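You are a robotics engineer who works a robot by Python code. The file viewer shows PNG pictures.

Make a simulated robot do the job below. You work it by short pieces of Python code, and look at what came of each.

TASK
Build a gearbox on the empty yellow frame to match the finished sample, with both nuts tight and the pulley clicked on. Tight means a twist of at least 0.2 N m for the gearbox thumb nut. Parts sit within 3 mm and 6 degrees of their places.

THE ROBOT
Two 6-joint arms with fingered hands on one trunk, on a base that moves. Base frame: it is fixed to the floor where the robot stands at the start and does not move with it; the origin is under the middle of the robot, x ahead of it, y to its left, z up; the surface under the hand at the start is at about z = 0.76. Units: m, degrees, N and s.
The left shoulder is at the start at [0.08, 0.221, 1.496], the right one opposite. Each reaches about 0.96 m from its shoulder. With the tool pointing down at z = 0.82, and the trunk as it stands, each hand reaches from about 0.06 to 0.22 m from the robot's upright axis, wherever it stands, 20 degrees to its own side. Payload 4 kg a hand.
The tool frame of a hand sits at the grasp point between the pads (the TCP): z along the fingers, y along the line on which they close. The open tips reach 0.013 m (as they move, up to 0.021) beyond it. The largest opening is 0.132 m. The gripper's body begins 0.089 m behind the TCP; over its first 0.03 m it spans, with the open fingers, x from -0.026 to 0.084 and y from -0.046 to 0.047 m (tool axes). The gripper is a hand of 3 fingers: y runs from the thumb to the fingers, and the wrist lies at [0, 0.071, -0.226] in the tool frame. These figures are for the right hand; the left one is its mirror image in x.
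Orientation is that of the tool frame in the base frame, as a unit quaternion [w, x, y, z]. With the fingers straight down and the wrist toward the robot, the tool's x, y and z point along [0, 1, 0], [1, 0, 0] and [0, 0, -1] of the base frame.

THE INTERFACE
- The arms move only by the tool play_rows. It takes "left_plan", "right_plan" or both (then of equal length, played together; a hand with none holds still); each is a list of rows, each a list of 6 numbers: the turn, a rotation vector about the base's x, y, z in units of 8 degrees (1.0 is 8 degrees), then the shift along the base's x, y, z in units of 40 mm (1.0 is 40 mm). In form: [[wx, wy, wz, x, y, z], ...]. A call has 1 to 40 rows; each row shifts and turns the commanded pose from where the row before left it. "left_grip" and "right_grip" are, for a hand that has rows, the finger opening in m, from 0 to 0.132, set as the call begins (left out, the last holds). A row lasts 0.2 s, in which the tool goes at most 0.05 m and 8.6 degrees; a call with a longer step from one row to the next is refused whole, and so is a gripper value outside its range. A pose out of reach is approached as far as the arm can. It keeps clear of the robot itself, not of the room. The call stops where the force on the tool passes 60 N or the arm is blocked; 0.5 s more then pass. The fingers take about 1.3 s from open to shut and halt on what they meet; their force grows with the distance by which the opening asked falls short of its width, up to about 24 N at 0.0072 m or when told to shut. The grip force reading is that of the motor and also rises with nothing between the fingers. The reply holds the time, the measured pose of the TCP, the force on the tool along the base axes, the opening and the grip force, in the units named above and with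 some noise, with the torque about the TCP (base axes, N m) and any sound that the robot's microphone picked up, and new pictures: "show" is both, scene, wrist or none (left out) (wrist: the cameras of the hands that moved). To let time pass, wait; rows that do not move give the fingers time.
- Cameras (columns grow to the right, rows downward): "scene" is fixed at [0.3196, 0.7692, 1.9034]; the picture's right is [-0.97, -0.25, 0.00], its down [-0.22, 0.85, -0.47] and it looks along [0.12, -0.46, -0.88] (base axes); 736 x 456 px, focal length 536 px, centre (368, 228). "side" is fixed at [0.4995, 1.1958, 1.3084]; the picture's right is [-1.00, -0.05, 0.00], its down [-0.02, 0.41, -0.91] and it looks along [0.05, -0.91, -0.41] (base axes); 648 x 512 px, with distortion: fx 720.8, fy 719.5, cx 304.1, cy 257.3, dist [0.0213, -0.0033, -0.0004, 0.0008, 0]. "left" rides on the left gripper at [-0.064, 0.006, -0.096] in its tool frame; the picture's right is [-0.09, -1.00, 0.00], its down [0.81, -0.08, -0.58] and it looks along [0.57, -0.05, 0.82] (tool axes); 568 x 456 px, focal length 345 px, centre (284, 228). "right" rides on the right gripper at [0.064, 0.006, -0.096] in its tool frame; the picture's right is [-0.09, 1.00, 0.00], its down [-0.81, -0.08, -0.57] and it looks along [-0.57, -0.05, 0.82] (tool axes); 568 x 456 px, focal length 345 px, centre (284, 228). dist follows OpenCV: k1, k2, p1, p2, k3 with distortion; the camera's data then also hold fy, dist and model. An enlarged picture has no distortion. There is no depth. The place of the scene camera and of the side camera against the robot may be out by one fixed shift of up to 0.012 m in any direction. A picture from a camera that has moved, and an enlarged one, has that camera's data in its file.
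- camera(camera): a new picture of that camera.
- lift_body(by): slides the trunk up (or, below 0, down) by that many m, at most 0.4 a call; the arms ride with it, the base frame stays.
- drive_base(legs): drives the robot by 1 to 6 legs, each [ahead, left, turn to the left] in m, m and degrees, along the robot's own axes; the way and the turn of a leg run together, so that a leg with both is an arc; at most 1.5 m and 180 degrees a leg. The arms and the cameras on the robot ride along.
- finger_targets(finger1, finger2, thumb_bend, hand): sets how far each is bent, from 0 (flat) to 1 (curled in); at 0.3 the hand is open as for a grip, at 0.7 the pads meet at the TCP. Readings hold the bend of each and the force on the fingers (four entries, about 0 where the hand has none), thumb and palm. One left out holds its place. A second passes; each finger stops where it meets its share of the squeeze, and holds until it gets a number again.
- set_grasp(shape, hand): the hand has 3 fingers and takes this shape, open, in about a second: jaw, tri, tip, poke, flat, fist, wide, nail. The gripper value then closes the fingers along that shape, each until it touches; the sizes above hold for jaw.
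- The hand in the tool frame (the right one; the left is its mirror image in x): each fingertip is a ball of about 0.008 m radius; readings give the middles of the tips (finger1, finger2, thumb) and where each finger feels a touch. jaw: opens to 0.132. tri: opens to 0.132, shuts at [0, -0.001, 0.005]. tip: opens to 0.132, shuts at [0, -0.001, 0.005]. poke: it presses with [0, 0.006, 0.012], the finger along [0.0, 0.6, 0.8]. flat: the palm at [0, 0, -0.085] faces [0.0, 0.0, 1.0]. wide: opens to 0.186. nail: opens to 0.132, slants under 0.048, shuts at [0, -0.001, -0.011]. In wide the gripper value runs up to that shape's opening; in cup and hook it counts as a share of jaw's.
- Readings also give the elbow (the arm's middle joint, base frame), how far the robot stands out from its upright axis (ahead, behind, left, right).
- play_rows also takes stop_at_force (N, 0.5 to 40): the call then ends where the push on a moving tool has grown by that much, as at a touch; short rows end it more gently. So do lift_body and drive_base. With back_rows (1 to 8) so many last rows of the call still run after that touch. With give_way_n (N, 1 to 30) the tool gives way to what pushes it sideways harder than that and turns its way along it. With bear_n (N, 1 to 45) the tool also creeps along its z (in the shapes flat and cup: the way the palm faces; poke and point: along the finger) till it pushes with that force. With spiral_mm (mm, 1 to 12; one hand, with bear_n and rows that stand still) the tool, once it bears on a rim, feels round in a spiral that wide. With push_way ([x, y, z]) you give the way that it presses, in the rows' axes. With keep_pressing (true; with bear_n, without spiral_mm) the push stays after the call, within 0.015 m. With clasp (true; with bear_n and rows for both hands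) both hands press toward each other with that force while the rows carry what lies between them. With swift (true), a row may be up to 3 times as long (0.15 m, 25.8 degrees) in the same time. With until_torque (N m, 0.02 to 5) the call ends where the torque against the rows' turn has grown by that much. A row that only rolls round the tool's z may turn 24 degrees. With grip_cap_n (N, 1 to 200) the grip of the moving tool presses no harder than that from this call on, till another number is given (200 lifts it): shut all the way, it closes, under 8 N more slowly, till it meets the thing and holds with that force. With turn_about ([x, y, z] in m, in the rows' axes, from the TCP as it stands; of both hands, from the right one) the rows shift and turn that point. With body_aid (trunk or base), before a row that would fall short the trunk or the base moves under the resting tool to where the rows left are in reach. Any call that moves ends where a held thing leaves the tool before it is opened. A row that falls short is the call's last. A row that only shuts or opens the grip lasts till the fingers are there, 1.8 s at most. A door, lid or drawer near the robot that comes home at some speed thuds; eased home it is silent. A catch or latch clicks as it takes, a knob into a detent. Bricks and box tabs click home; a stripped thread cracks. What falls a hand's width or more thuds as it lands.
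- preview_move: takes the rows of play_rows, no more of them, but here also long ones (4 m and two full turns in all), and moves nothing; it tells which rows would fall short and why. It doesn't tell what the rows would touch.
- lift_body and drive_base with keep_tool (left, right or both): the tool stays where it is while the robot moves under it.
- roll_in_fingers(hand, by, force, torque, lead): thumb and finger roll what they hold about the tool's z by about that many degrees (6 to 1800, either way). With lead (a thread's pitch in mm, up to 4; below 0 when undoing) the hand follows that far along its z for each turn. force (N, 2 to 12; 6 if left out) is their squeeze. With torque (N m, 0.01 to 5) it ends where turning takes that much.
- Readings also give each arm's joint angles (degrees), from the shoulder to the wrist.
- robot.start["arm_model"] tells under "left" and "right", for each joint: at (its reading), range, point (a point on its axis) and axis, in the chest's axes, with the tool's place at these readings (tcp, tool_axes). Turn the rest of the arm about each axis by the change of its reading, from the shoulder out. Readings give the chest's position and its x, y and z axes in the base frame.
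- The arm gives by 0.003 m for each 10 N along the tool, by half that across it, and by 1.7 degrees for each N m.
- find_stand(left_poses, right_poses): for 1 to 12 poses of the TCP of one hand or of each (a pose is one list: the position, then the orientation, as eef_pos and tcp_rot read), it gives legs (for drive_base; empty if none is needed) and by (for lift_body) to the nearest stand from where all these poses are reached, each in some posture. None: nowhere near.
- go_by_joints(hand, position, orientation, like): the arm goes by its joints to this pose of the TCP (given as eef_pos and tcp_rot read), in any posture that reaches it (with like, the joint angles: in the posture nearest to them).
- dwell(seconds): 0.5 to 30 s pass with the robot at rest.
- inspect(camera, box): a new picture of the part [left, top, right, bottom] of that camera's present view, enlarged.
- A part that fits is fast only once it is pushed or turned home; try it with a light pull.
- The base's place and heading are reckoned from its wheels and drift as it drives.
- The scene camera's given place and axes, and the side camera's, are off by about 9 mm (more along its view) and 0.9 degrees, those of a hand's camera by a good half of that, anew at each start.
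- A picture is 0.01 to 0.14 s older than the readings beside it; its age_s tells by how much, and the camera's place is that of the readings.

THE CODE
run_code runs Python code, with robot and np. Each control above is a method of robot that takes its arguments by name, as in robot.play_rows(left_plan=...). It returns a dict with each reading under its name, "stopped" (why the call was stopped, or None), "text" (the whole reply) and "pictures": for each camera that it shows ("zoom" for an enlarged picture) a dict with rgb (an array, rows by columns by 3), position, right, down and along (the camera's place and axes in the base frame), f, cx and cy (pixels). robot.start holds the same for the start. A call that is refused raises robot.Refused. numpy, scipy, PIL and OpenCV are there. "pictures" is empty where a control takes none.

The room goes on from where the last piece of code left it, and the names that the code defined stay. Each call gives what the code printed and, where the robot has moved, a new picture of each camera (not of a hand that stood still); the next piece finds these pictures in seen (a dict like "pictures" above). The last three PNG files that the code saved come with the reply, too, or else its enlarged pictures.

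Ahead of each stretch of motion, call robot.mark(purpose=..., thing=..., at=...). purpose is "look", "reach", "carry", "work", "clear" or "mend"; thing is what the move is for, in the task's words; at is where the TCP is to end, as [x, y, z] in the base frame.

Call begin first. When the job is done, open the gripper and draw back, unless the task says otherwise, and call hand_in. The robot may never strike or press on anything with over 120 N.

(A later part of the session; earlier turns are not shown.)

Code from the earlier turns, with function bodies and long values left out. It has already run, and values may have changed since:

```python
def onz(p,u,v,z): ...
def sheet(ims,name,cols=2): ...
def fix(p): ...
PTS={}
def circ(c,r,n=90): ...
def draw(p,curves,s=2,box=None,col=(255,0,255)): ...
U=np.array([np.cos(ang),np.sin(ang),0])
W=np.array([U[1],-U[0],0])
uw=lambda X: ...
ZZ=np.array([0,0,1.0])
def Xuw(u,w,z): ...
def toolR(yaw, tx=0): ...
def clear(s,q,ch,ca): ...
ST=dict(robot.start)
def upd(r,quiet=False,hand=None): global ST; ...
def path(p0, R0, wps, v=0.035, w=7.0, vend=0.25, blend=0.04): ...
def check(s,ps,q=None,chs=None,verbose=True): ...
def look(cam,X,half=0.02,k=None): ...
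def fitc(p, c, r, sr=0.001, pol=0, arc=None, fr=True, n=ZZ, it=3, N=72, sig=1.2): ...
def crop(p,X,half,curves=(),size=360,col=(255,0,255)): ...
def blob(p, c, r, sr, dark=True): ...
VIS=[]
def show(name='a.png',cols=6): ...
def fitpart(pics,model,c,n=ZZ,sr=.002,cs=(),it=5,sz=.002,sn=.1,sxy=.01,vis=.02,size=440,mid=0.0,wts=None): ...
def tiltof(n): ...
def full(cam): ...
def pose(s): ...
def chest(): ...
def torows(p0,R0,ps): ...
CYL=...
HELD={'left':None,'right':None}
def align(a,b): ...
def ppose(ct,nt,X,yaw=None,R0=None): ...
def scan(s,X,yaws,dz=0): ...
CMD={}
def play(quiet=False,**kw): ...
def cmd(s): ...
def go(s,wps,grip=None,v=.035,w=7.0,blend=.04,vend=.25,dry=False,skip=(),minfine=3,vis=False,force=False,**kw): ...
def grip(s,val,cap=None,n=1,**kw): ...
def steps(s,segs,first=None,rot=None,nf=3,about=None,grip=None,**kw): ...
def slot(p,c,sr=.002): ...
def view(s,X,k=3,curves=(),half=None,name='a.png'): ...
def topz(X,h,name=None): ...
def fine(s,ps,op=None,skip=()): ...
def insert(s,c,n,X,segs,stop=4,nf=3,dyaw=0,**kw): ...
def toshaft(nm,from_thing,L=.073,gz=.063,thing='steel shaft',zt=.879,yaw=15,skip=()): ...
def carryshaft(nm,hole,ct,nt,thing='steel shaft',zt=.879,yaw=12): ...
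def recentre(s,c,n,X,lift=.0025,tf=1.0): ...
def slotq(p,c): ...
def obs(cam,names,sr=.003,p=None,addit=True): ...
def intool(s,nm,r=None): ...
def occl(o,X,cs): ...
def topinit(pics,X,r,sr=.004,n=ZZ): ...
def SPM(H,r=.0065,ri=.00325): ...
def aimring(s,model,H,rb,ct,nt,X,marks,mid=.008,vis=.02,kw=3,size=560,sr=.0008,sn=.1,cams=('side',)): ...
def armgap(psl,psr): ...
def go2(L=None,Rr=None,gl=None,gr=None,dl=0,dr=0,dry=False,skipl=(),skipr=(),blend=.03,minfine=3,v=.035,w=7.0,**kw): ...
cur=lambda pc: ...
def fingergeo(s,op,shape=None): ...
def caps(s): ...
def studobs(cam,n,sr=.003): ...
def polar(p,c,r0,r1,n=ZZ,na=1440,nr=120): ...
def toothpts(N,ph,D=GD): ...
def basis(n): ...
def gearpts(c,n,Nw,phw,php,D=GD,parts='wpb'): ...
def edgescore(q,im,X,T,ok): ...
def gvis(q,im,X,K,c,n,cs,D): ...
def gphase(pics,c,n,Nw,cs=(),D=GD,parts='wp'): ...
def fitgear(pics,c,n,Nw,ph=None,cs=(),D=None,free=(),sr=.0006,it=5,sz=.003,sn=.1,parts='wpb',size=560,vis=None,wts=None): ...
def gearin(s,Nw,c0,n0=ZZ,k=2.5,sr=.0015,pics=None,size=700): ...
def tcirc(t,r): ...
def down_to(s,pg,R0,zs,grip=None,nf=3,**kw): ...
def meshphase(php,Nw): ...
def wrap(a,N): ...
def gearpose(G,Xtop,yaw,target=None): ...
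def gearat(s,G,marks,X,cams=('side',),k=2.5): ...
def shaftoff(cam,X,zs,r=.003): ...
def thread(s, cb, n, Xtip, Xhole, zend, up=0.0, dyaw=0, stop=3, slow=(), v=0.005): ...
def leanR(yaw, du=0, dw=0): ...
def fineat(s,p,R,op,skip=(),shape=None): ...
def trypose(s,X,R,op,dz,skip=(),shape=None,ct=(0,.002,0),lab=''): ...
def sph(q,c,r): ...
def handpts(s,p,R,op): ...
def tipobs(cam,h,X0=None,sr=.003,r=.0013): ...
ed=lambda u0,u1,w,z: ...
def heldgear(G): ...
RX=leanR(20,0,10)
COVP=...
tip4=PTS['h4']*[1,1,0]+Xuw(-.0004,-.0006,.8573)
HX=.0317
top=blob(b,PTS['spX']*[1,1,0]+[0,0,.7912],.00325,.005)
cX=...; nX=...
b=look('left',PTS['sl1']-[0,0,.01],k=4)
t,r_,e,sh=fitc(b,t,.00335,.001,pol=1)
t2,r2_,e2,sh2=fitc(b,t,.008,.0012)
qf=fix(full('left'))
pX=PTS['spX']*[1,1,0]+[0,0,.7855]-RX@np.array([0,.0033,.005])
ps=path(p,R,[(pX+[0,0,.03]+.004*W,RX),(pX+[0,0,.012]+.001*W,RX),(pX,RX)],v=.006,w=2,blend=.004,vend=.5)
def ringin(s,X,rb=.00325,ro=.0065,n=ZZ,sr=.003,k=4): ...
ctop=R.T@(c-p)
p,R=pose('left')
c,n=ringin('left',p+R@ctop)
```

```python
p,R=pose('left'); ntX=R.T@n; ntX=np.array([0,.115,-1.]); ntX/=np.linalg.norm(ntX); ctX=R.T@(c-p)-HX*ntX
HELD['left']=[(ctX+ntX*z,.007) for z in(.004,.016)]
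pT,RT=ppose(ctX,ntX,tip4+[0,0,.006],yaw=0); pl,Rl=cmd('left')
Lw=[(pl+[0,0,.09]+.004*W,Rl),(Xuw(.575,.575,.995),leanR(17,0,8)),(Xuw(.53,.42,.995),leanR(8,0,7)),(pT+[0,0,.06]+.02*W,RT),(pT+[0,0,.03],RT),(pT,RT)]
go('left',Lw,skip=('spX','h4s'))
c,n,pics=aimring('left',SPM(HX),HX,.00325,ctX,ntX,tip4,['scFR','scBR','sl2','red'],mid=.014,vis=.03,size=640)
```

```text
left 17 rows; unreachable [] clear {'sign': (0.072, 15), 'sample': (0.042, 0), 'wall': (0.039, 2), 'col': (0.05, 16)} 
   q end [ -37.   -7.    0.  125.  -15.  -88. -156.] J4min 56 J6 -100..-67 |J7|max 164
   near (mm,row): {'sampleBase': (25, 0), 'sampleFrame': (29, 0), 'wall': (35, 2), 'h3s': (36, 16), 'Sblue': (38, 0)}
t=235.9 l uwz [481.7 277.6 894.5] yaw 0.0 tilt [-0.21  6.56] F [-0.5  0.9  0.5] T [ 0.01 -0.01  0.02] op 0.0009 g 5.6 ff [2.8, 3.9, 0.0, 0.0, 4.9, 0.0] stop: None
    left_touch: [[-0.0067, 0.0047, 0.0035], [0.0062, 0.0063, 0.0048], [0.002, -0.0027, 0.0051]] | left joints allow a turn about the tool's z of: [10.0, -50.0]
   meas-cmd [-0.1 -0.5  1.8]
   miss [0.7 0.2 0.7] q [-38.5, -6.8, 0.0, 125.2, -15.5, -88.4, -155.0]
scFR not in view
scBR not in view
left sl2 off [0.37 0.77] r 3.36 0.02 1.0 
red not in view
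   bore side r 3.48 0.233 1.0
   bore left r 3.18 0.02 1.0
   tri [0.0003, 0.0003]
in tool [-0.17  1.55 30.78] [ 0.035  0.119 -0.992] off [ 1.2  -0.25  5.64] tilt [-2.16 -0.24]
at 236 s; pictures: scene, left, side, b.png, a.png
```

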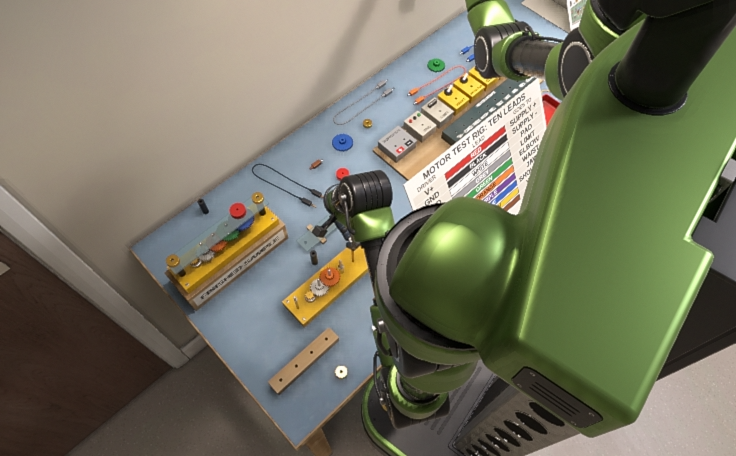

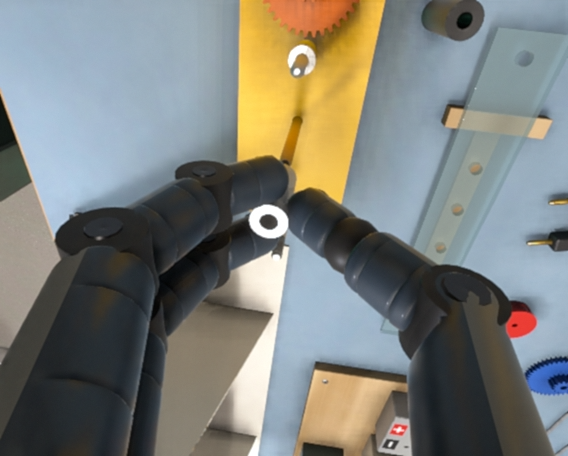

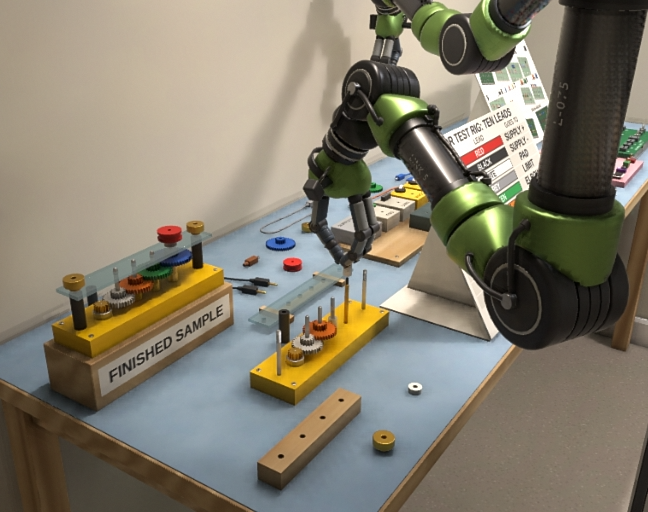

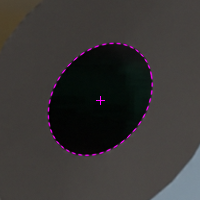

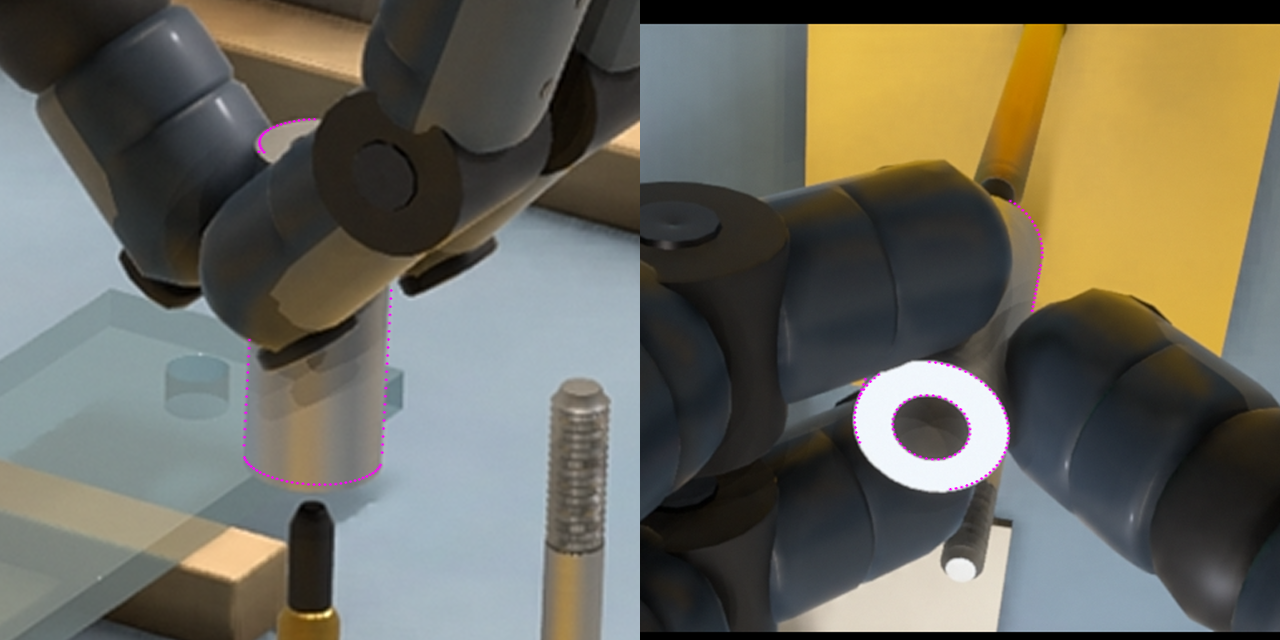

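```python
COVP+=[look('left',Xuw(.53,.385,.775),k=2.5),look('left',Xuw(.44,.385,.775),k=3),full('left')]
r=thread('left',c,n,tip4,PTS['h4'],.7841,stop=3)
a,b=view('left',PTS['h4']+[0,0,.025],k=2.2)
```

```text
t=240.9 l uwz [480.2 277.9 814.4] yaw -0.2 tilt [1.89 6.57] F [-0.2 -0.9 -0.7] T [ 0.03  0.04 -0.01] op 0.0009 g 5.7 ff [2.9, 4.0, 0.0, 0.1, 4.7, 0.0] stop: None
    left_touch: [[-0.0058, 0.0047, 0.0051], [0.0058, 0.0067, 0.0047], [0.0004, -0.0023, 0.0055]] | left joints allow a turn about the tool's z of: [10.0, -70.0]
   meas-cmd [-2. -1.  0.]
   rows 23 part end [-1.2  0.1  0.7]
at 241 s; pictures: scene, left, side, a.png
```

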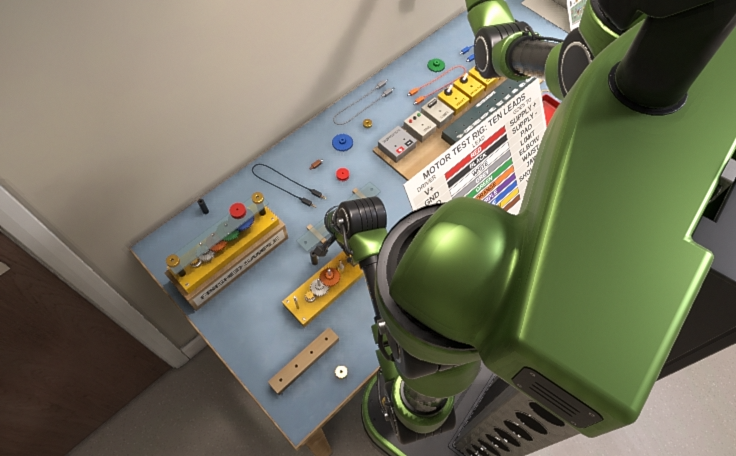

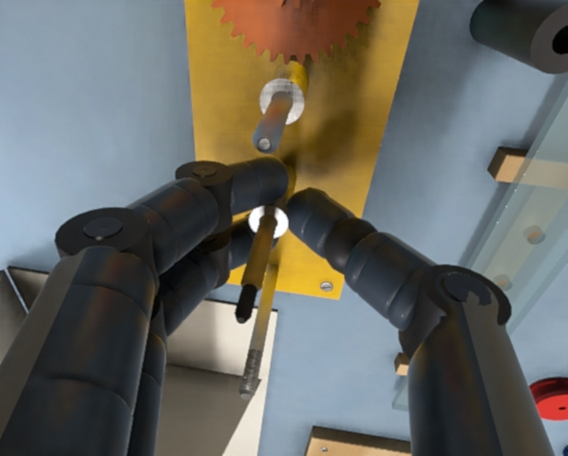

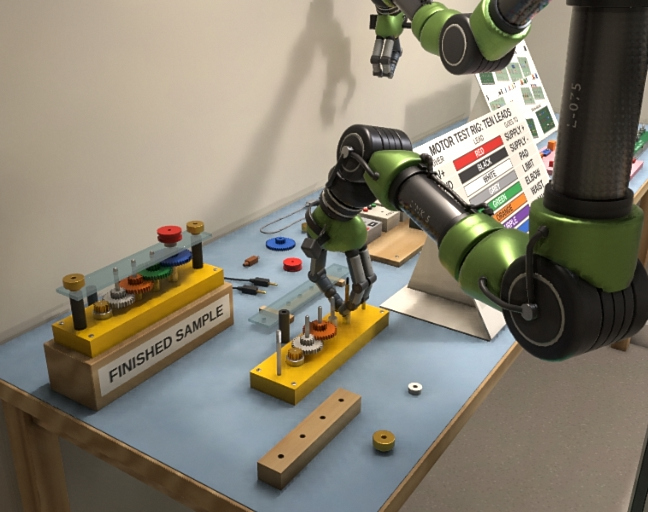

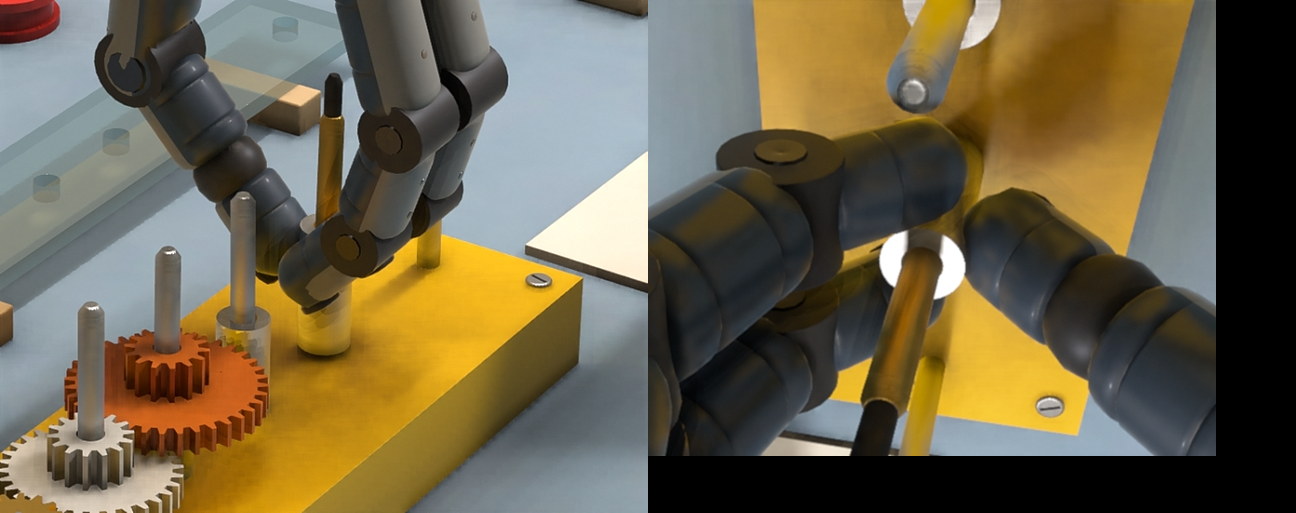

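```python
CYL.pop('spX'); CYL['spXs']=(PTS['h4']+[0,0,.032],.0065); HELD['left']=None
PTS['sl1']=Xuw(.6469,.6318,.8082); CYL['sl1']=(PTS['sl1'],.008)
for y in(25,35,45,55,65):
    for dw in(0,-4,-8): trypose('left',PTS['sl1']*[1,1,0]+[0,0,.800],leanR(y,0,dw),.021,0,skip=('sl1',),ct=(0,.003,.005),lab='sl1 %d %d'%(y,dw))
for y in(20,30,40,50):
    for z in(.90,.825): trypose('left',PTS['studL']*[1,1,0]+[0,0,z],toolR(y),.018,0,skip=('studL',),ct=(0,.003,.005),lab='stud %d %.2f'%(y,z))
a=look('side',Xuw(.83,.68,.76),k=4); qa=fix(a)
sheet([draw(a,[ed(.70,.832,.6765,.7594),np.array([Xuw(.832,.6765,.7594),Xuw(.832,.60,.7594)])],s=1),look('scene',Xuw(.83,.68,.76),k=6)],'a.png')
```

```text
sl1 25 0  J4 36 J6 -45 J7 -143 {'wall': 7} {'wall': -5, 'sampleBase': 55, 'sampleFrame': 61}
sl1 25 -4  J4 44 J6 -44 J7 -142 {'wall': 16} {'wall': -2, 'sampleBase': 51, 'sampleFrame': 58}
sl1 25 -8  J4 49 J6 -42 J7 -141 {'sample': 41, 'wall': 23} {'wall': 2, 'sampleBase': 48, 'sampleFrame': 55}
sl1 35 0  J4 32 J6 -48 J7 -128 {'wall': 8} {'wall': -2, 'sampleBase': 56, 'sampleFrame': 62}
sl1 35 -4  J4 41 J6 -48 J7 -128 {'wall': 16} {'wall': 2, 'sampleBase': 53, 'sampleFrame': 59}
sl1 35 -8  J4 47 J6 -47 J7 -127 {'sample': 43, 'wall': 25} {'wall': 5, 'sampleBase': 49, 'sampleFrame': 56}
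sl1 45 0  J4 24 J6 -51 J7 -114 {'wall': 8} {'wall': 3, 'sampleBase': 59, 'sampleFrame': 65}
sl1 45 -4  J4 36 J6 -52 J7 -115 {'wall': 17} {'wall': 7, 'sampleBase': 55, 'sampleTop': 61}
sl1 45 -8  J4 43 J6 -52 J7 -114 {'sample': 43, 'wall': 25} {'wall': 10, 'sampleBase': 52, 'sampleTop': 53}
sl1 55 0 X J4 17 J6 -55 J7 -102 {'wall': 13} {'wall': 6, 'sampleTop': 61, 'Sgreen': 62}
sl1 55 -4  J4 29 J6 -56 J7 -103 {'sample': 45, 'wall': 17} {'wall': 13, 'Sgreen': 53, 'sampleTop': 53}
sl1 55 -8  J4 39 J6 -56 J7 -103 {'sample': 37, 'wall': 26} {'wall': 16, 'Sgreen': 44, 'sampleTop': 45}
sl1 65 0 X J4 30 J6 -66 J7 -99 {'sample': 30, 'wall': 29} {'wall': 3, 'Sgreen': 55, 'sampleTop': 55}
sl1 65 -4 X J4 12 J6 -57 J7 -87 {'sample': 41, 'wall': 18} {'wall': 13, 'Sgreen': 45, 'sampleTop': 47}
sl1 65 -8  J4 32 J6 -61 J7 -92 {'sample': 33, 'wall': 26} {'wall': 22, 'Sgreen': 36, 'sampleTop': 40}
stud 20 0.90  J4 134 J6 -80 J7 -161 {'col': 13} {'h1s': 66, 'h2s': 88, 'motor': 90}
stud 20 0.82  J4 123 J6 -67 J7 -158 {'col': 3} {'motor': 17, 'motorB': 25, 'whiteW': 29}
stud 30 0.90  J4 133 J6 -84 J7 -151 {'col': 18} {'h1s': 65, 'h2s': 87, 'motor': 89}
stud 30 0.82  J4 123 J6 -71 J7 -146 {'col': 8} {'motor': 16, 'motorB': 24, 'whiteW': 27}
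stud 40 0.90  J4 132 J6 -88 J7 -141 {'col': 23} {'h1s': 65, 'h2s': 86, 'motor': 89}
stud 40 0.82  J4 122 J6 -76 J7 -135 {'col': 13} {'motor': 15, 'motorB': 24, 'h1s': 24}
stud 50 0.90  J4 131 J6 -94 J7 -133 {'col': 29} {'h1s': 64, 'h2s': 84, 'whiteP': 89}
stud 50 0.82  J4 121 J6 -82 J7 -125 {'col': 18} {'motor': 15, 'h1s': 21, 'motorB': 24}
at 241 s; pictures: a.png
```

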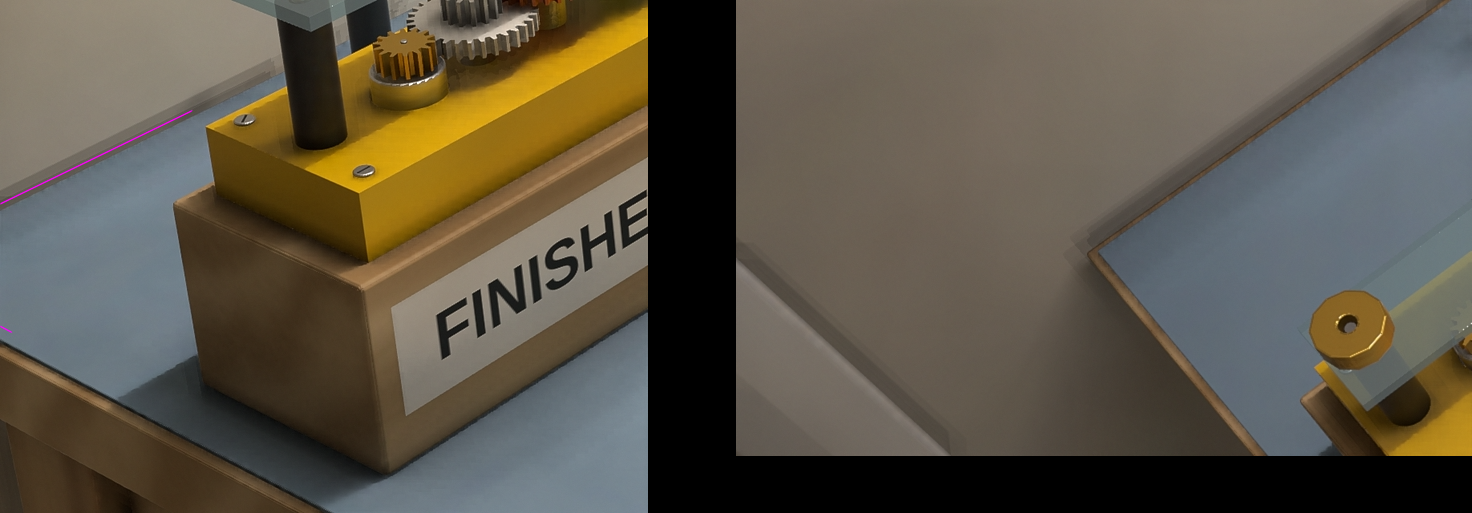

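```python
pl,Rl=cmd('left')
robot.mark(purpose='clear',thing='tall spacer',at=[float(x) for x in pl+[0,0,.08]])
grip('left',.022)
RS=leanR(55,0,-7); pS=PTS['sl1']*[1,1,0]+[0,0,.799]-RS@np.array([0,.003,.005])
robot.mark(purpose='reach',thing='black sleeve by the wall',at=[float(x) for x in pS])
Lw=[(pl+[0,0,.065],Rl),(pl+[0,0,.095]+.005*W,Rl),(Xuw(.53,.39,.975),leanR(18,0,2)),(Xuw(.61,.55,.985),leanR(42,0,-3)),(pS+[0,0,.13]-.005*W,RS),(pS+[0,0,.05],RS)]
ps=go('left',Lw,skip=('h4s','spXs'),dry=True)
go('left',Lw,skip=('h4s','spXs'))
c,n=ringin('left',PTS['sl1'],.00335,.00797)
```

```text
t=241.9 l uwz [480.  278.  814.3] yaw -0.2 tilt [1.89 6.57] F [-0.3  0.4  0.6] T [-0.04  0.03  0.  ] op 0.0224 g 0.1 ff [0.0, 0.0, 0.0, 0.0, 0.0, 0.0] stop: None
    left_mean force: [0.08, -0.14, 0.09] | right_mean force: [-0.18, -0.31, 0.15] | left joints allow a turn about the tool's z of: [10.0, -70.0]
   meas-cmd [-1.6 -0.6 -0.1]
   tips [[-12.6, 19.4, 4.7], [12.1, 20.3, 4.9], [0.8, -19.8, 3.5]]
left 19 rows; unreachable [] clear {'sign': (0.058, 0), 'sample': (0.045, 18), 'wall': (0.023, 18), 'col': (0.043, 0)} 
   q end [ -13.   40.    0.   50.  -37.  -65. -111.] J4min 50 J6 -96..-65 |J7|max 156
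   near (mm,row): {'wall': (15, 18), 'spTs': (16, 0), 'h3s': (17, 0), 'studR': (29, 0), 'orangeW': (30, 0)}
left 19 rows; unreachable [] clear {'sign': (0.058, 0), 'sample': (0.045, 18), 'wall': (0.023, 18), 'col': (0.043, 0)} 
   q end [ -13.   40.    0.   50.  -37.  -65. -111.] J4min 50 J6 -96..-65 |J7|max 156
   near (mm,row): {'wall': (15, 18), 'spTs': (16, 0), 'h3s': (17, 0), 'studR': (29, 0), 'orangeW': (30, 0)}
t=246.4 l uwz [650.2 632.2 854.1] yaw 55.2 tilt [ 0.35 -7.23] F [-0.2 -1.2  0.1] T [0.01 0.02 0.02] op 0.022 g 0.0 ff [0.1, 0.1, 0.1, 0.1, 0.0, 0.0] stop: None
    left joints allow a turn about the tool's z of: [40.0, -40.0]
   meas-cmd [ 0.8 -0.7 -0. ]
   miss [ 1.3 -0.4 -0.4] q [-13.5, 38.2, 0.0, 53.8, -37.2, -66.2, -111.5]
top [646.9 631.9 806. ] tilt [-0.13  0.17] in tool [-3.39  6.64 47.29] [ 0.109 -0.069 -0.992] grip point [-4.    7.03 53.04]
at 246 s; pictures: scene, left, side, a.png
```

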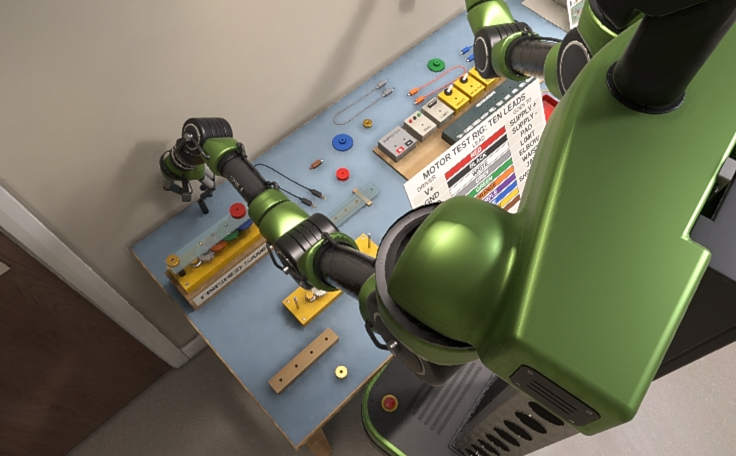

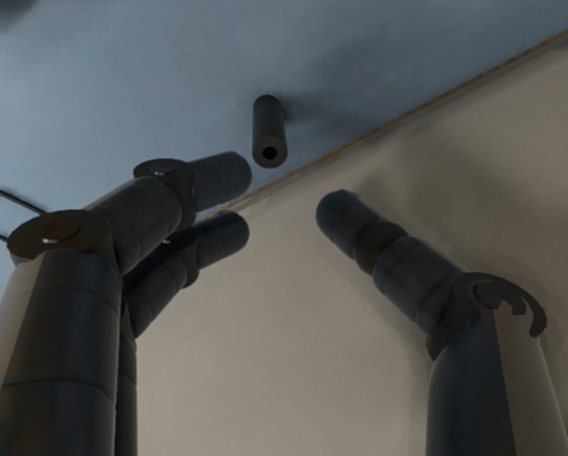

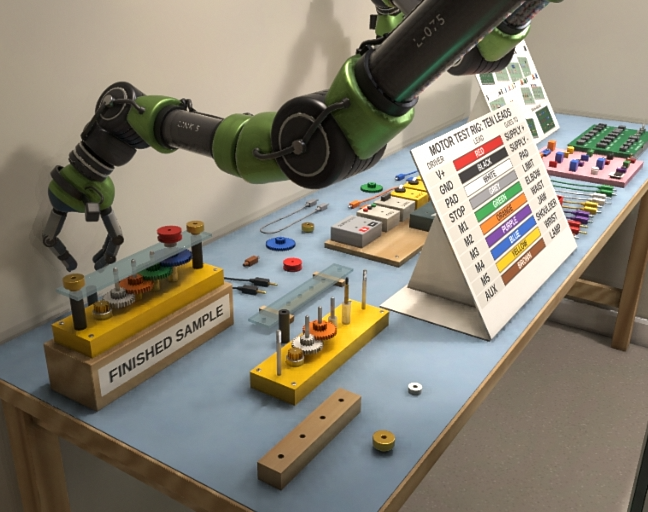

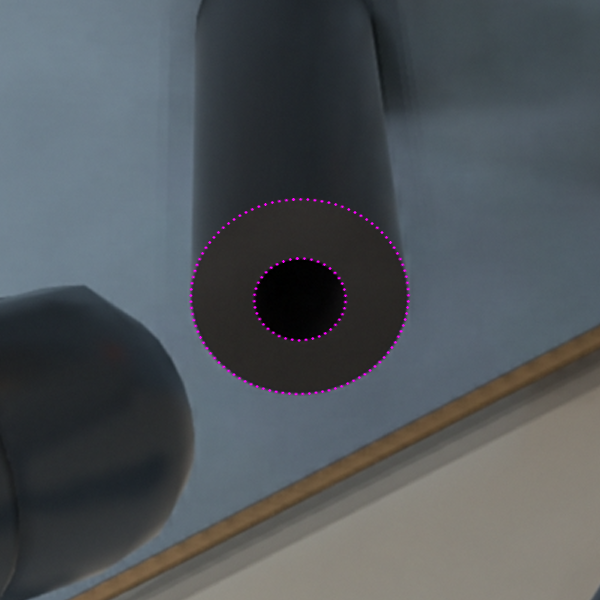

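```python
RS=leanR(54,0,-4.5); pS=Xuw(.6472,.6317,.799)-RS@np.array([0,.0028,.005])
p,R=pose('left'); ps=path(p,R,[(pS+[0,0,.02],RS),(pS,RS)],v=.006,w=2,blend=.004,vend=.5); check('left',ps); mf=fine('left',ps,.022,skip=('sl1',))
r=play(left_plan=torows(p,R,ps),stop_at_force=3); full('left')
c,n=ringin('left',PTS['sl1'],.00335,.00797)
```

```text
left 10 rows; unreachable [] clear {'sign': (0.154, 0), 'sample': (0.044, 9), 'wall': (0.018, 5), 'col': (0.161, 0)} 
   q end [ -13.   44.    0.   34.  -40.  -57. -105.] J4min 34 J6 -65..-57 |J7|max 111
   near (mm,row): {'wall': (12, 6), 'Sgreen': (52, 9), 'sampleTop': (53, 9), 'Sorange': (54, 9), 'sampleBase': (58, 9)}
t=249.6 l uwz [649.8 634.4 805.3] yaw 54.1 tilt [-0.4  -4.41] F [-0.8 -0.4  0.5] T [ 0.03  0.01 -0.02] op 0.022 g 0.1 ff [0.0, 0.0, 0.1, 0.0, 0.0, 0.1] stop: None
    left joints allow a turn about the tool's z of: [40.0, -10.0]
   meas-cmd [1.3 1.2 0.8]
top [646.7 633.  807.9] tilt [-0.23  0.1 ] in tool [ 0.39  2.86 -3.27] [ 0.061 -0.049 -0.997] grip point [0.06 3.16 2.52]
at 250 s; pictures: scene, left, side, a.png
```

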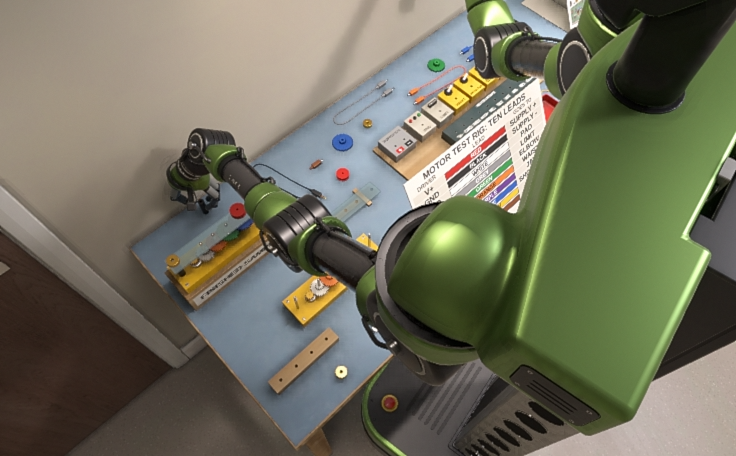

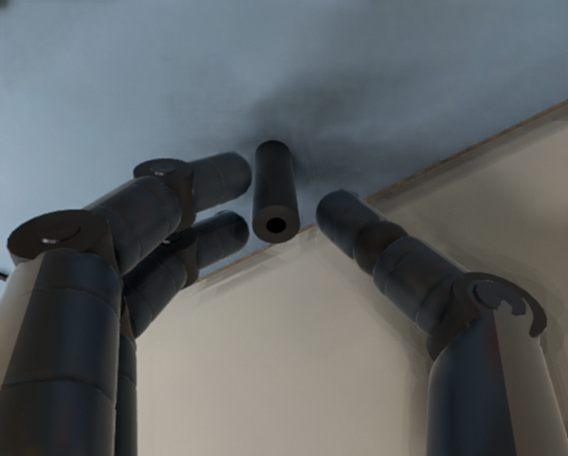

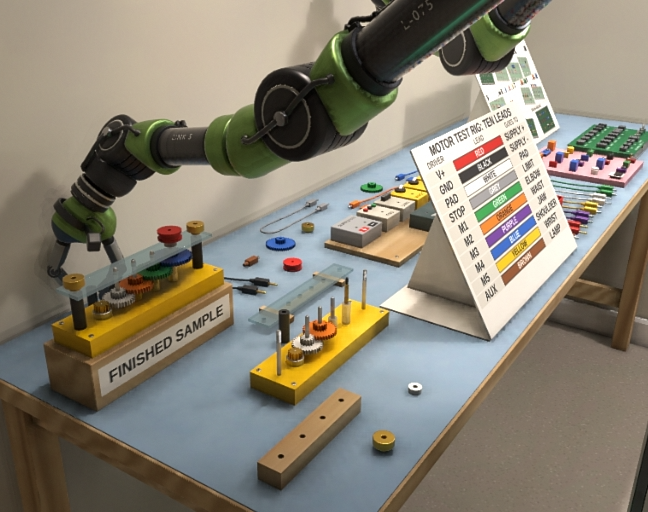

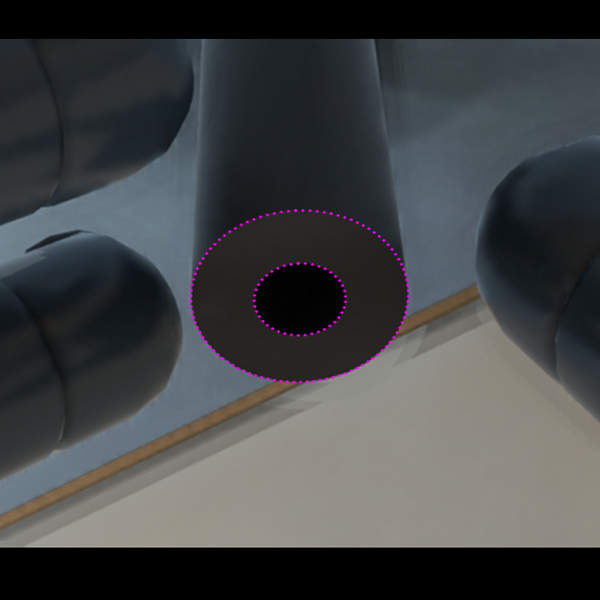

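```python
grip('left',0.0,cap=7)
robot.mark(purpose='carry',thing='black sleeve onto the left stud',at=[float(x) for x in PTS['studL']*[1,1,0]+[0,0,.829]])
p,R=pose('left'); ctop=R.T@(c-p)
r=steps('left',[(6,2),(34,3)],first=(0,-8),nf=5)
p,R=pose('left'); c,n=ringin('left',p+R@ctop,.00335,.00797)
b=look('right',PTS['green']-[0,0,.005],k=6); cb=blob(b,PTS['green'],.0032,.006)
cgr,_,_,_=fitgear([b],cb,ZZ,40,sr=.0012,it=6,size=456,sz=.0007); VIS.clear()
for dz in(.02,.035,.05):
    for z in(.762,.86,.95): scan('right',cgr*[1,1,0]+[0,0,z],range(-85,-50,10),dz)
```

```text
t=250.9 l uwz [649.8 634.1 805.2] yaw 54.1 tilt [-0.41 -4.29] F [0.5 0.4 1. ] T [-0.   -0.02 -0.03] op 0.0047 g 7.0 ff [3.7, 3.3, 0.0, 0.1, 6.7, 0.1] stop: None
    left_mean force: [-0.09, -0.15, 0.28] | left_touch: [[-0.0074, 0.0081, 0.0058], [0.007, 0.0078, 0.0046], [0.0013, -0.0026, 0.0044]] | right_mean force: [0.06, 0.15, -0.03] | left joints allow a turn about the tool's z of: [40.0, -10.0]
   meas-cmd [1.  0.5 0.5]
   tips [[-12.7, 11.0, 4.1], [11.3, 11.9, 4.9], [0.3, -10.8, 3.7]]
t=253.1 l uwz [648.9 625.9 845.3] yaw 54.1 tilt [-0.41 -4.29] F [0.6 0.1 0. ] T [0.02 0.03 0.02] op 0.005 g 6.7 ff [4.0, 3.6, 0.0, 0.0, 6.8, 0.0] stop: None
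    left_touch: [[-0.0077, 0.0085, 0.0048], [0.0079, 0.008, 0.0051], [0.0015, -0.0036, 0.0042]] | left joints allow a turn about the tool's z of: [40.0, -30.0]
   meas-cmd [-0.3  0.2  0.4]
top [645.3 623.7 848.4] tilt [-2.88 -2.28] in tool [ 1.05  4.78 -3.77] [ 0.054  0.014 -0.998] grip point [0.72 5.07 2.01]
gear top [-130.18  576.02  774.62] tilt [-0.03  0.04] ph [1.65 1.68] med err [0.012] {}
right [-130.  576.  762.] 0.02 -85:J4 23 J6 -54 J7 -98 sign 59 | -75:J4 33 J6 -51 J7 -112 sign 30 | -65:J4 38 J6 -47 J7 -125 sign 14 | -55:J4 42 J6 -43 J7 -139 sign 5
right [-130.  576.  860.] 0.02 -85:J4 57 J6 -73 J7 -116 sign 11 | -75:J4 60 J6 -68 J7 -126 sign 1 | -65:J4 63 J6 -64 J7 -137 sign -5 | -55:J4 65 J6 -61 J7 -149 sign -11
right [-130.  576.  950.] 0.02 -85:J4 70 J6 -85 J7 -124 sign 15 | -75:J4 73 J6 -81 J7 -133 sign 7 | -65:J4 75 J6 -77 J7 -143 sign 1 | -55:J4 77 J6 -74 J7 -153 sign -3
right [-130.  576.  762.] 0.035 -85:XJ4 17 J6 -51 J7 -95 wall 70 | -75:J4 23 J6 -46 J7 -106 wall 66 | -65:J4 31 J6 -43 J7 -121 sign 41 | -55:J4 36 J6 -39 J7 -136 sign 29
right [-130.  576.  860.] 0.035 -85:J4 54 J6 -71 J7 -114 sign 27 | -75:J4 57 J6 -66 J7 -124 sign 17 | -65:J4 60 J6 -62 J7 -136 sign 10 | -55:J4 63 J6 -58 J7 -148 sign 5
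right [-130.  576.  950.] 0.035 -85:J4 68 J6 -83 J7 -123 sign 28 | -75:J4 71 J6 -79 J7 -132 sign 20 | -65:J4 74 J6 -75 J7 -142 sign 14 | -55:J4 76 J6 -72 J7 -153 sign 10
right [-130.  576.  762.] 0.05 -85:XJ4 11 J6 -48 J7 -91 wall 75 | -75:XJ4 17 J6 -43 J7 -103 wall 70 | -65:J4 19 J6 -37 J7 -114 wall 66 | -55:J4 27 J6 -34 J7 -132 sign 58
right [-130.  576.  860.] 0.05 -85:J4 50 J6 -69 J7 -112 sign 44 | -75:J4 54 J6 -64 J7 -123 sign 34 | -65:J4 57 J6 -59 J7 -134 sign 26 | -55:J4 60 J6 -56 J7 -147 sign 21
right [-130.  576.  950.] 0.05 -85:J4 66 J6 -81 J7 -121 sign 41 | -75:J4 69 J6 -77 J7 -131 sign 33 | -65:J4 72 J6 -73 J7 -141 sign 27 | -55:J4 74 J6 -70 J7 -152 sign 23
at 253 s; pictures: scene, left, side, a.png
```

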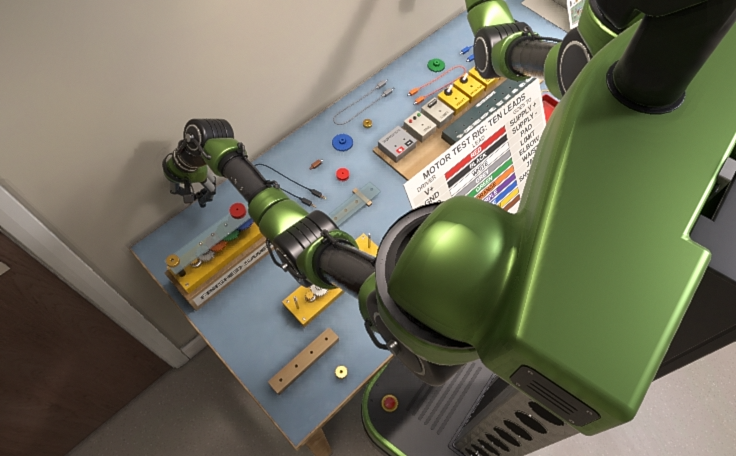

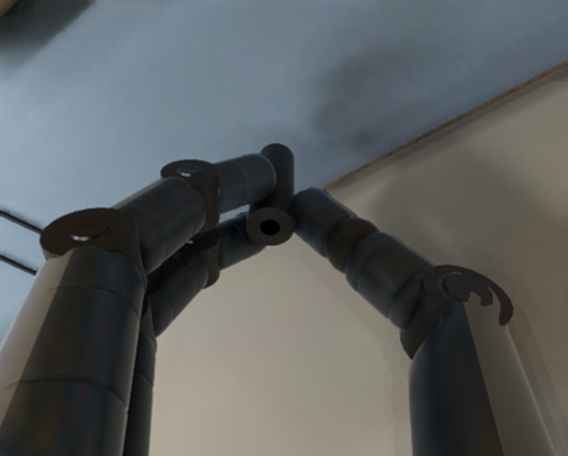

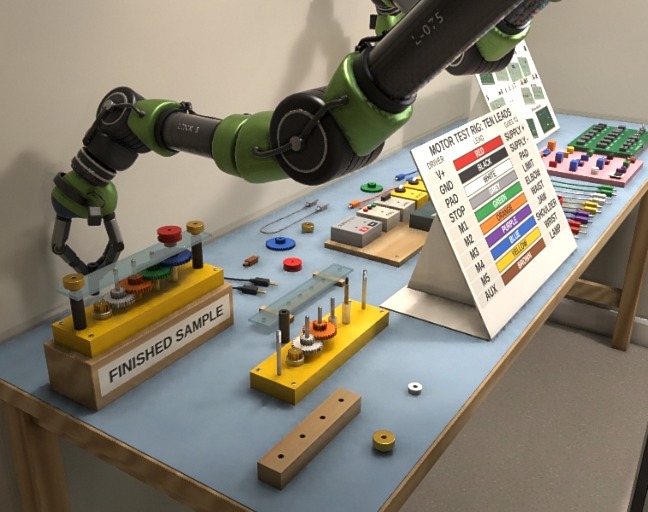

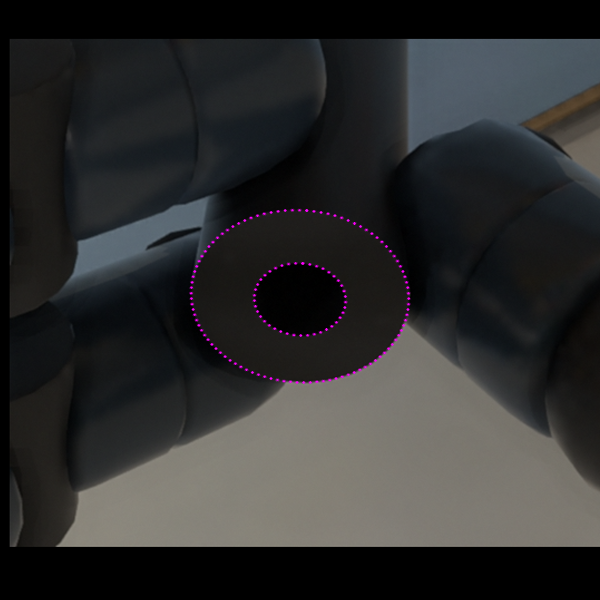

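```python
p,R=pose('left'); HSL=.0488; ntL=R.T@n; ctL=R.T@(c-p)-HSL*ntL
HELD['left']=[(ctL+ntL*z,.008) for z in(.006,.02,.034)]
r=upd(robot.lift_body(by=.035)); CMD.clear()
pT,RT=ppose(ctL,ntL,PTS['studL']+[0,0,.006],yaw=52); pl,Rl=cmd('left')
Lw=[(pl+[0,0,.07]-.01*W,Rl),(Xuw(.66,.565,1.01),leanR(52,0,-2)),(Xuw(.66,.42,1.01),RT),(pT+[0,0,.06]+.02*W,RT),(pT+[0,0,.03],RT),(pT,RT)]
RG=toolR(-66); pG=cgr*[1,1,0]+[0,0,.7665]-RG@np.array([0,.0012,0])
Rw=[(Xuw(-.20,.585,.95),toolR(-78)),(Xuw(-.175,.585,.87),toolR(-72)),(pG+[0,0,.05]-.022*U+.003*W,toolR(-68))]
P=go2(Lw,Rw,dry=True,skipl=('sl1','studL'),dr=6)
p,R=Rw[-1]; ps=path(p,R,[(pG+[0,0,.02]-.003*U,RG),(pG,RG)],v=.006); q,_,_=check('right',P['right'],verbose=False); check('right',ps,q=q)
```

```text
t=254.3 l uwz [647.8 626.8 880. ] yaw 54.1 tilt [-0.41 -4.29] F [-0.6 -0.9 -0.7] T [-0.03  0.01 -0.01] op 0.005 g 6.9 ff [3.9, 3.5, 0.1, 0.0, 6.8, 0.0] stop: None
t=254.3 r uwz [-188.7  579.6 1043.3] yaw -80.0 tilt [-0.24  0.04] F [-0.1 -0.1  0. ] T [-0.02  0.02  0.03] op 0.0208 g 0.1 ff [0.1, 0.1, 0.0, 0.0, 0.0, 0.0] stop: None
    left_touch: [[-0.007, 0.0078, 0.0044], [0.0076, 0.0076, 0.0058], [0.0012, -0.0033, 0.0044]]
left 17 rows; unreachable [] clear {'sign': (0.164, 3), 'sample': (0.066, 0), 'wall': (0.026, 0), 'col': (0.016, 16)} 
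   q end [ -14.  -16.    0.  127.  -30.  -86. -127.] J4min 53 J6 -100..-68 |J7|max 137
   near (mm,row): {'wall': (22, 0), 'Sred': (36, 7), 'sampleTop': (51, 8), 'motor': (57, 16), 'h1s': (57, 16)}
right 9 rows; unreachable [] clear {'sign': (0.032, 8), 'sample': (0.457, 8), 'wall': (0.057, 3), 'col': (0.178, 8)} 
   q end [  38.   38.    0.   44.  -31.  -53. -128.] J4min 44 J6 -84..-53 |J7|max 135
   near (mm,row): {'wall': (49, 3), 'rig': (53, 8), 'tray': (249, 8), 'sign2': (252, 2), 'sign': (262, 8)}
   rows 17 gap between arms (0.359, 0)
   ok every row is in reach
left 
right 12 rows; unreachable [] clear {'sign': (0.029, 3), 'sample': (0.45, 7), 'wall': (0.063, 0), 'col': (0.177, 6)} 
   q end [  36.   39.    0.   33.  -36.  -44. -121.] J4min 33 J6 -53..-44 |J7|max 127
at 254 s; pictures: scene, right, left, side
```

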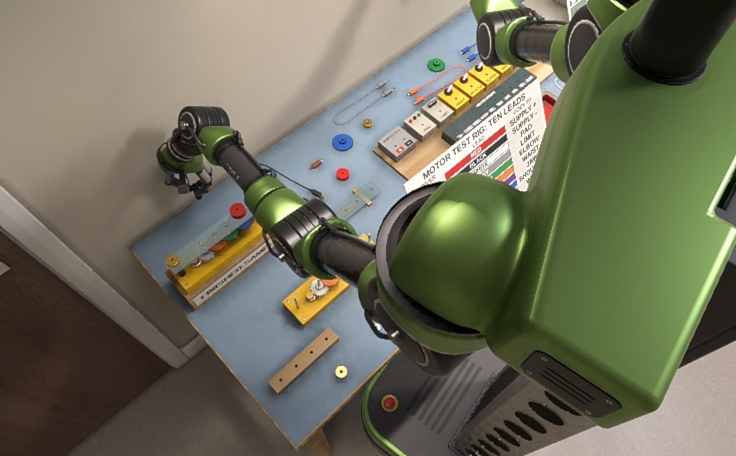

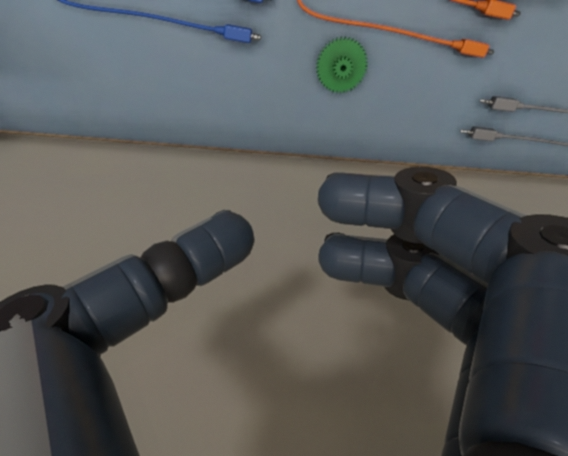

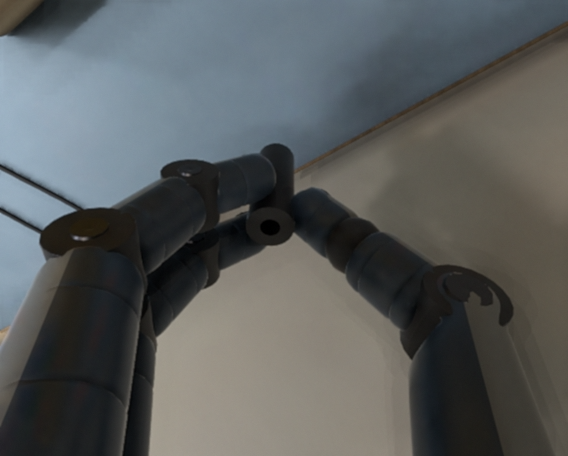

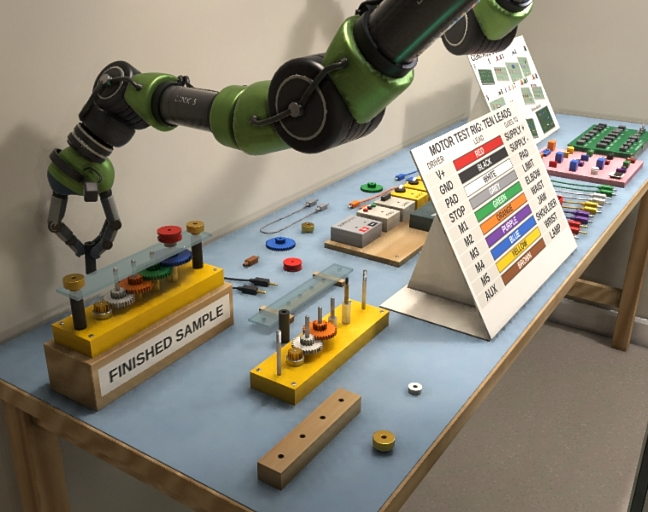

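```python
go2(Lw,Rw,skipl=('sl1','studL'),dr=6)
ch,ca=chest(); print({k:round(v*1e3) for k,v in clear('right',np.array(ST['right_joint angles']),ch,ca).items()})
SLM=SPM(HSL,.00797,.00335)
c,n,pics=aimring('left',SLM,HSL,.00335,ctL,ntL,PTS['studL'],['scFL','scBL','sl2'],mid=.022,vis=.04,size=640,kw=2.5)
```

```text
left 17 rows; unreachable [] clear {'sign': (0.164, 3), 'sample': (0.066, 0), 'wall': (0.026, 0), 'col': (0.016, 16)} 
   q end [ -14.  -16.    0.  127.  -30.  -86. -127.] J4min 53 J6 -100..-68 |J7|max 137
   near (mm,row): {'wall': (22, 0), 'Sred': (36, 7), 'sampleTop': (51, 8), 'motor': (57, 16), 'h1s': (57, 16)}
right 9 rows; unreachable [] clear {'sign': (0.032, 8), 'sample': (0.457, 8), 'wall': (0.057, 3), 'col': (0.178, 8)} 
   q end [  38.   38.    0.   44.  -31.  -53. -128.] J4min 44 J6 -84..-53 |J7|max 135
   near (mm,row): {'wall': (49, 3), 'rig': (53, 8), 'tray': (249, 8), 'sign2': (252, 2), 'sign': (262, 8)}
   rows 17 gap between arms (0.359, 0)
t=258.3 l uwz [652.9 274.2 900. ] yaw 52.0 tilt [ 2.61 -1.82] F [-0.1  0.1  0. ] T [-0.01  0.02 -0.04] op 0.0051 g 6.8 ff [4.0, 4.7, 0.0, 0.0, 6.7, 0.0] stop: None
t=258.3 r uwz [-153.5  578.8  816.5] yaw -68.0 tilt [-0.17 -0.09] F [ 0.7 -0.7  0.2] T [0.01 0.   0.  ] op 0.0208 g 0.0 ff [0.0, 0.0, 0.0, 0.1, 0.0, 0.0] stop: None
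    left_touch: [[-0.0069, 0.0076, 0.0053], [0.0068, 0.0079, 0.0049], [0.0006, -0.004, 0.0037]] | left joints allow a turn about the tool's z of: [40.0, -40.0] | right joints allow a turn about the tool's z of: [30.0, -30.0]
   meas-cmd [ 0.9 -1.2 -0.4]
   meas-cmd [-0.3 -0.7  0. ]
    left miss [ 1.8 -0.7 -0.4] q [-15.0, -15.9, 0.0, 127.5, -30.6, -86.3, -126.5] elbow [ 0.638 -0.111  1.037]
    right miss [-0.2 -0.  -0.6] q [38.5, 37.9, 0.0, 43.1, -30.7, -52.2, -127.9] elbow [0.074 0.258 1.134]
{'sign': 35, 'sample': 460, 'wall': 66, 'col': 178}
left scFL off [0.55 0.49] r 2.60 0 1 
left scBL off [0.55 0.35] r 2.60 0 1 
sl2 not in view
   bore side r 3.31 0.024 0.94
   bore left r 3.32 0.02 1.0
   tri [0.0, 0.0]
in tool [-0.72  4.08 44.81] [ 0.033  0.015 -0.999] off [ 0.87 -0.37  5.82] tilt [ 0.77 -0.83]
at 258 s; pictures: scene, right, left, side, b.png, a.png
```

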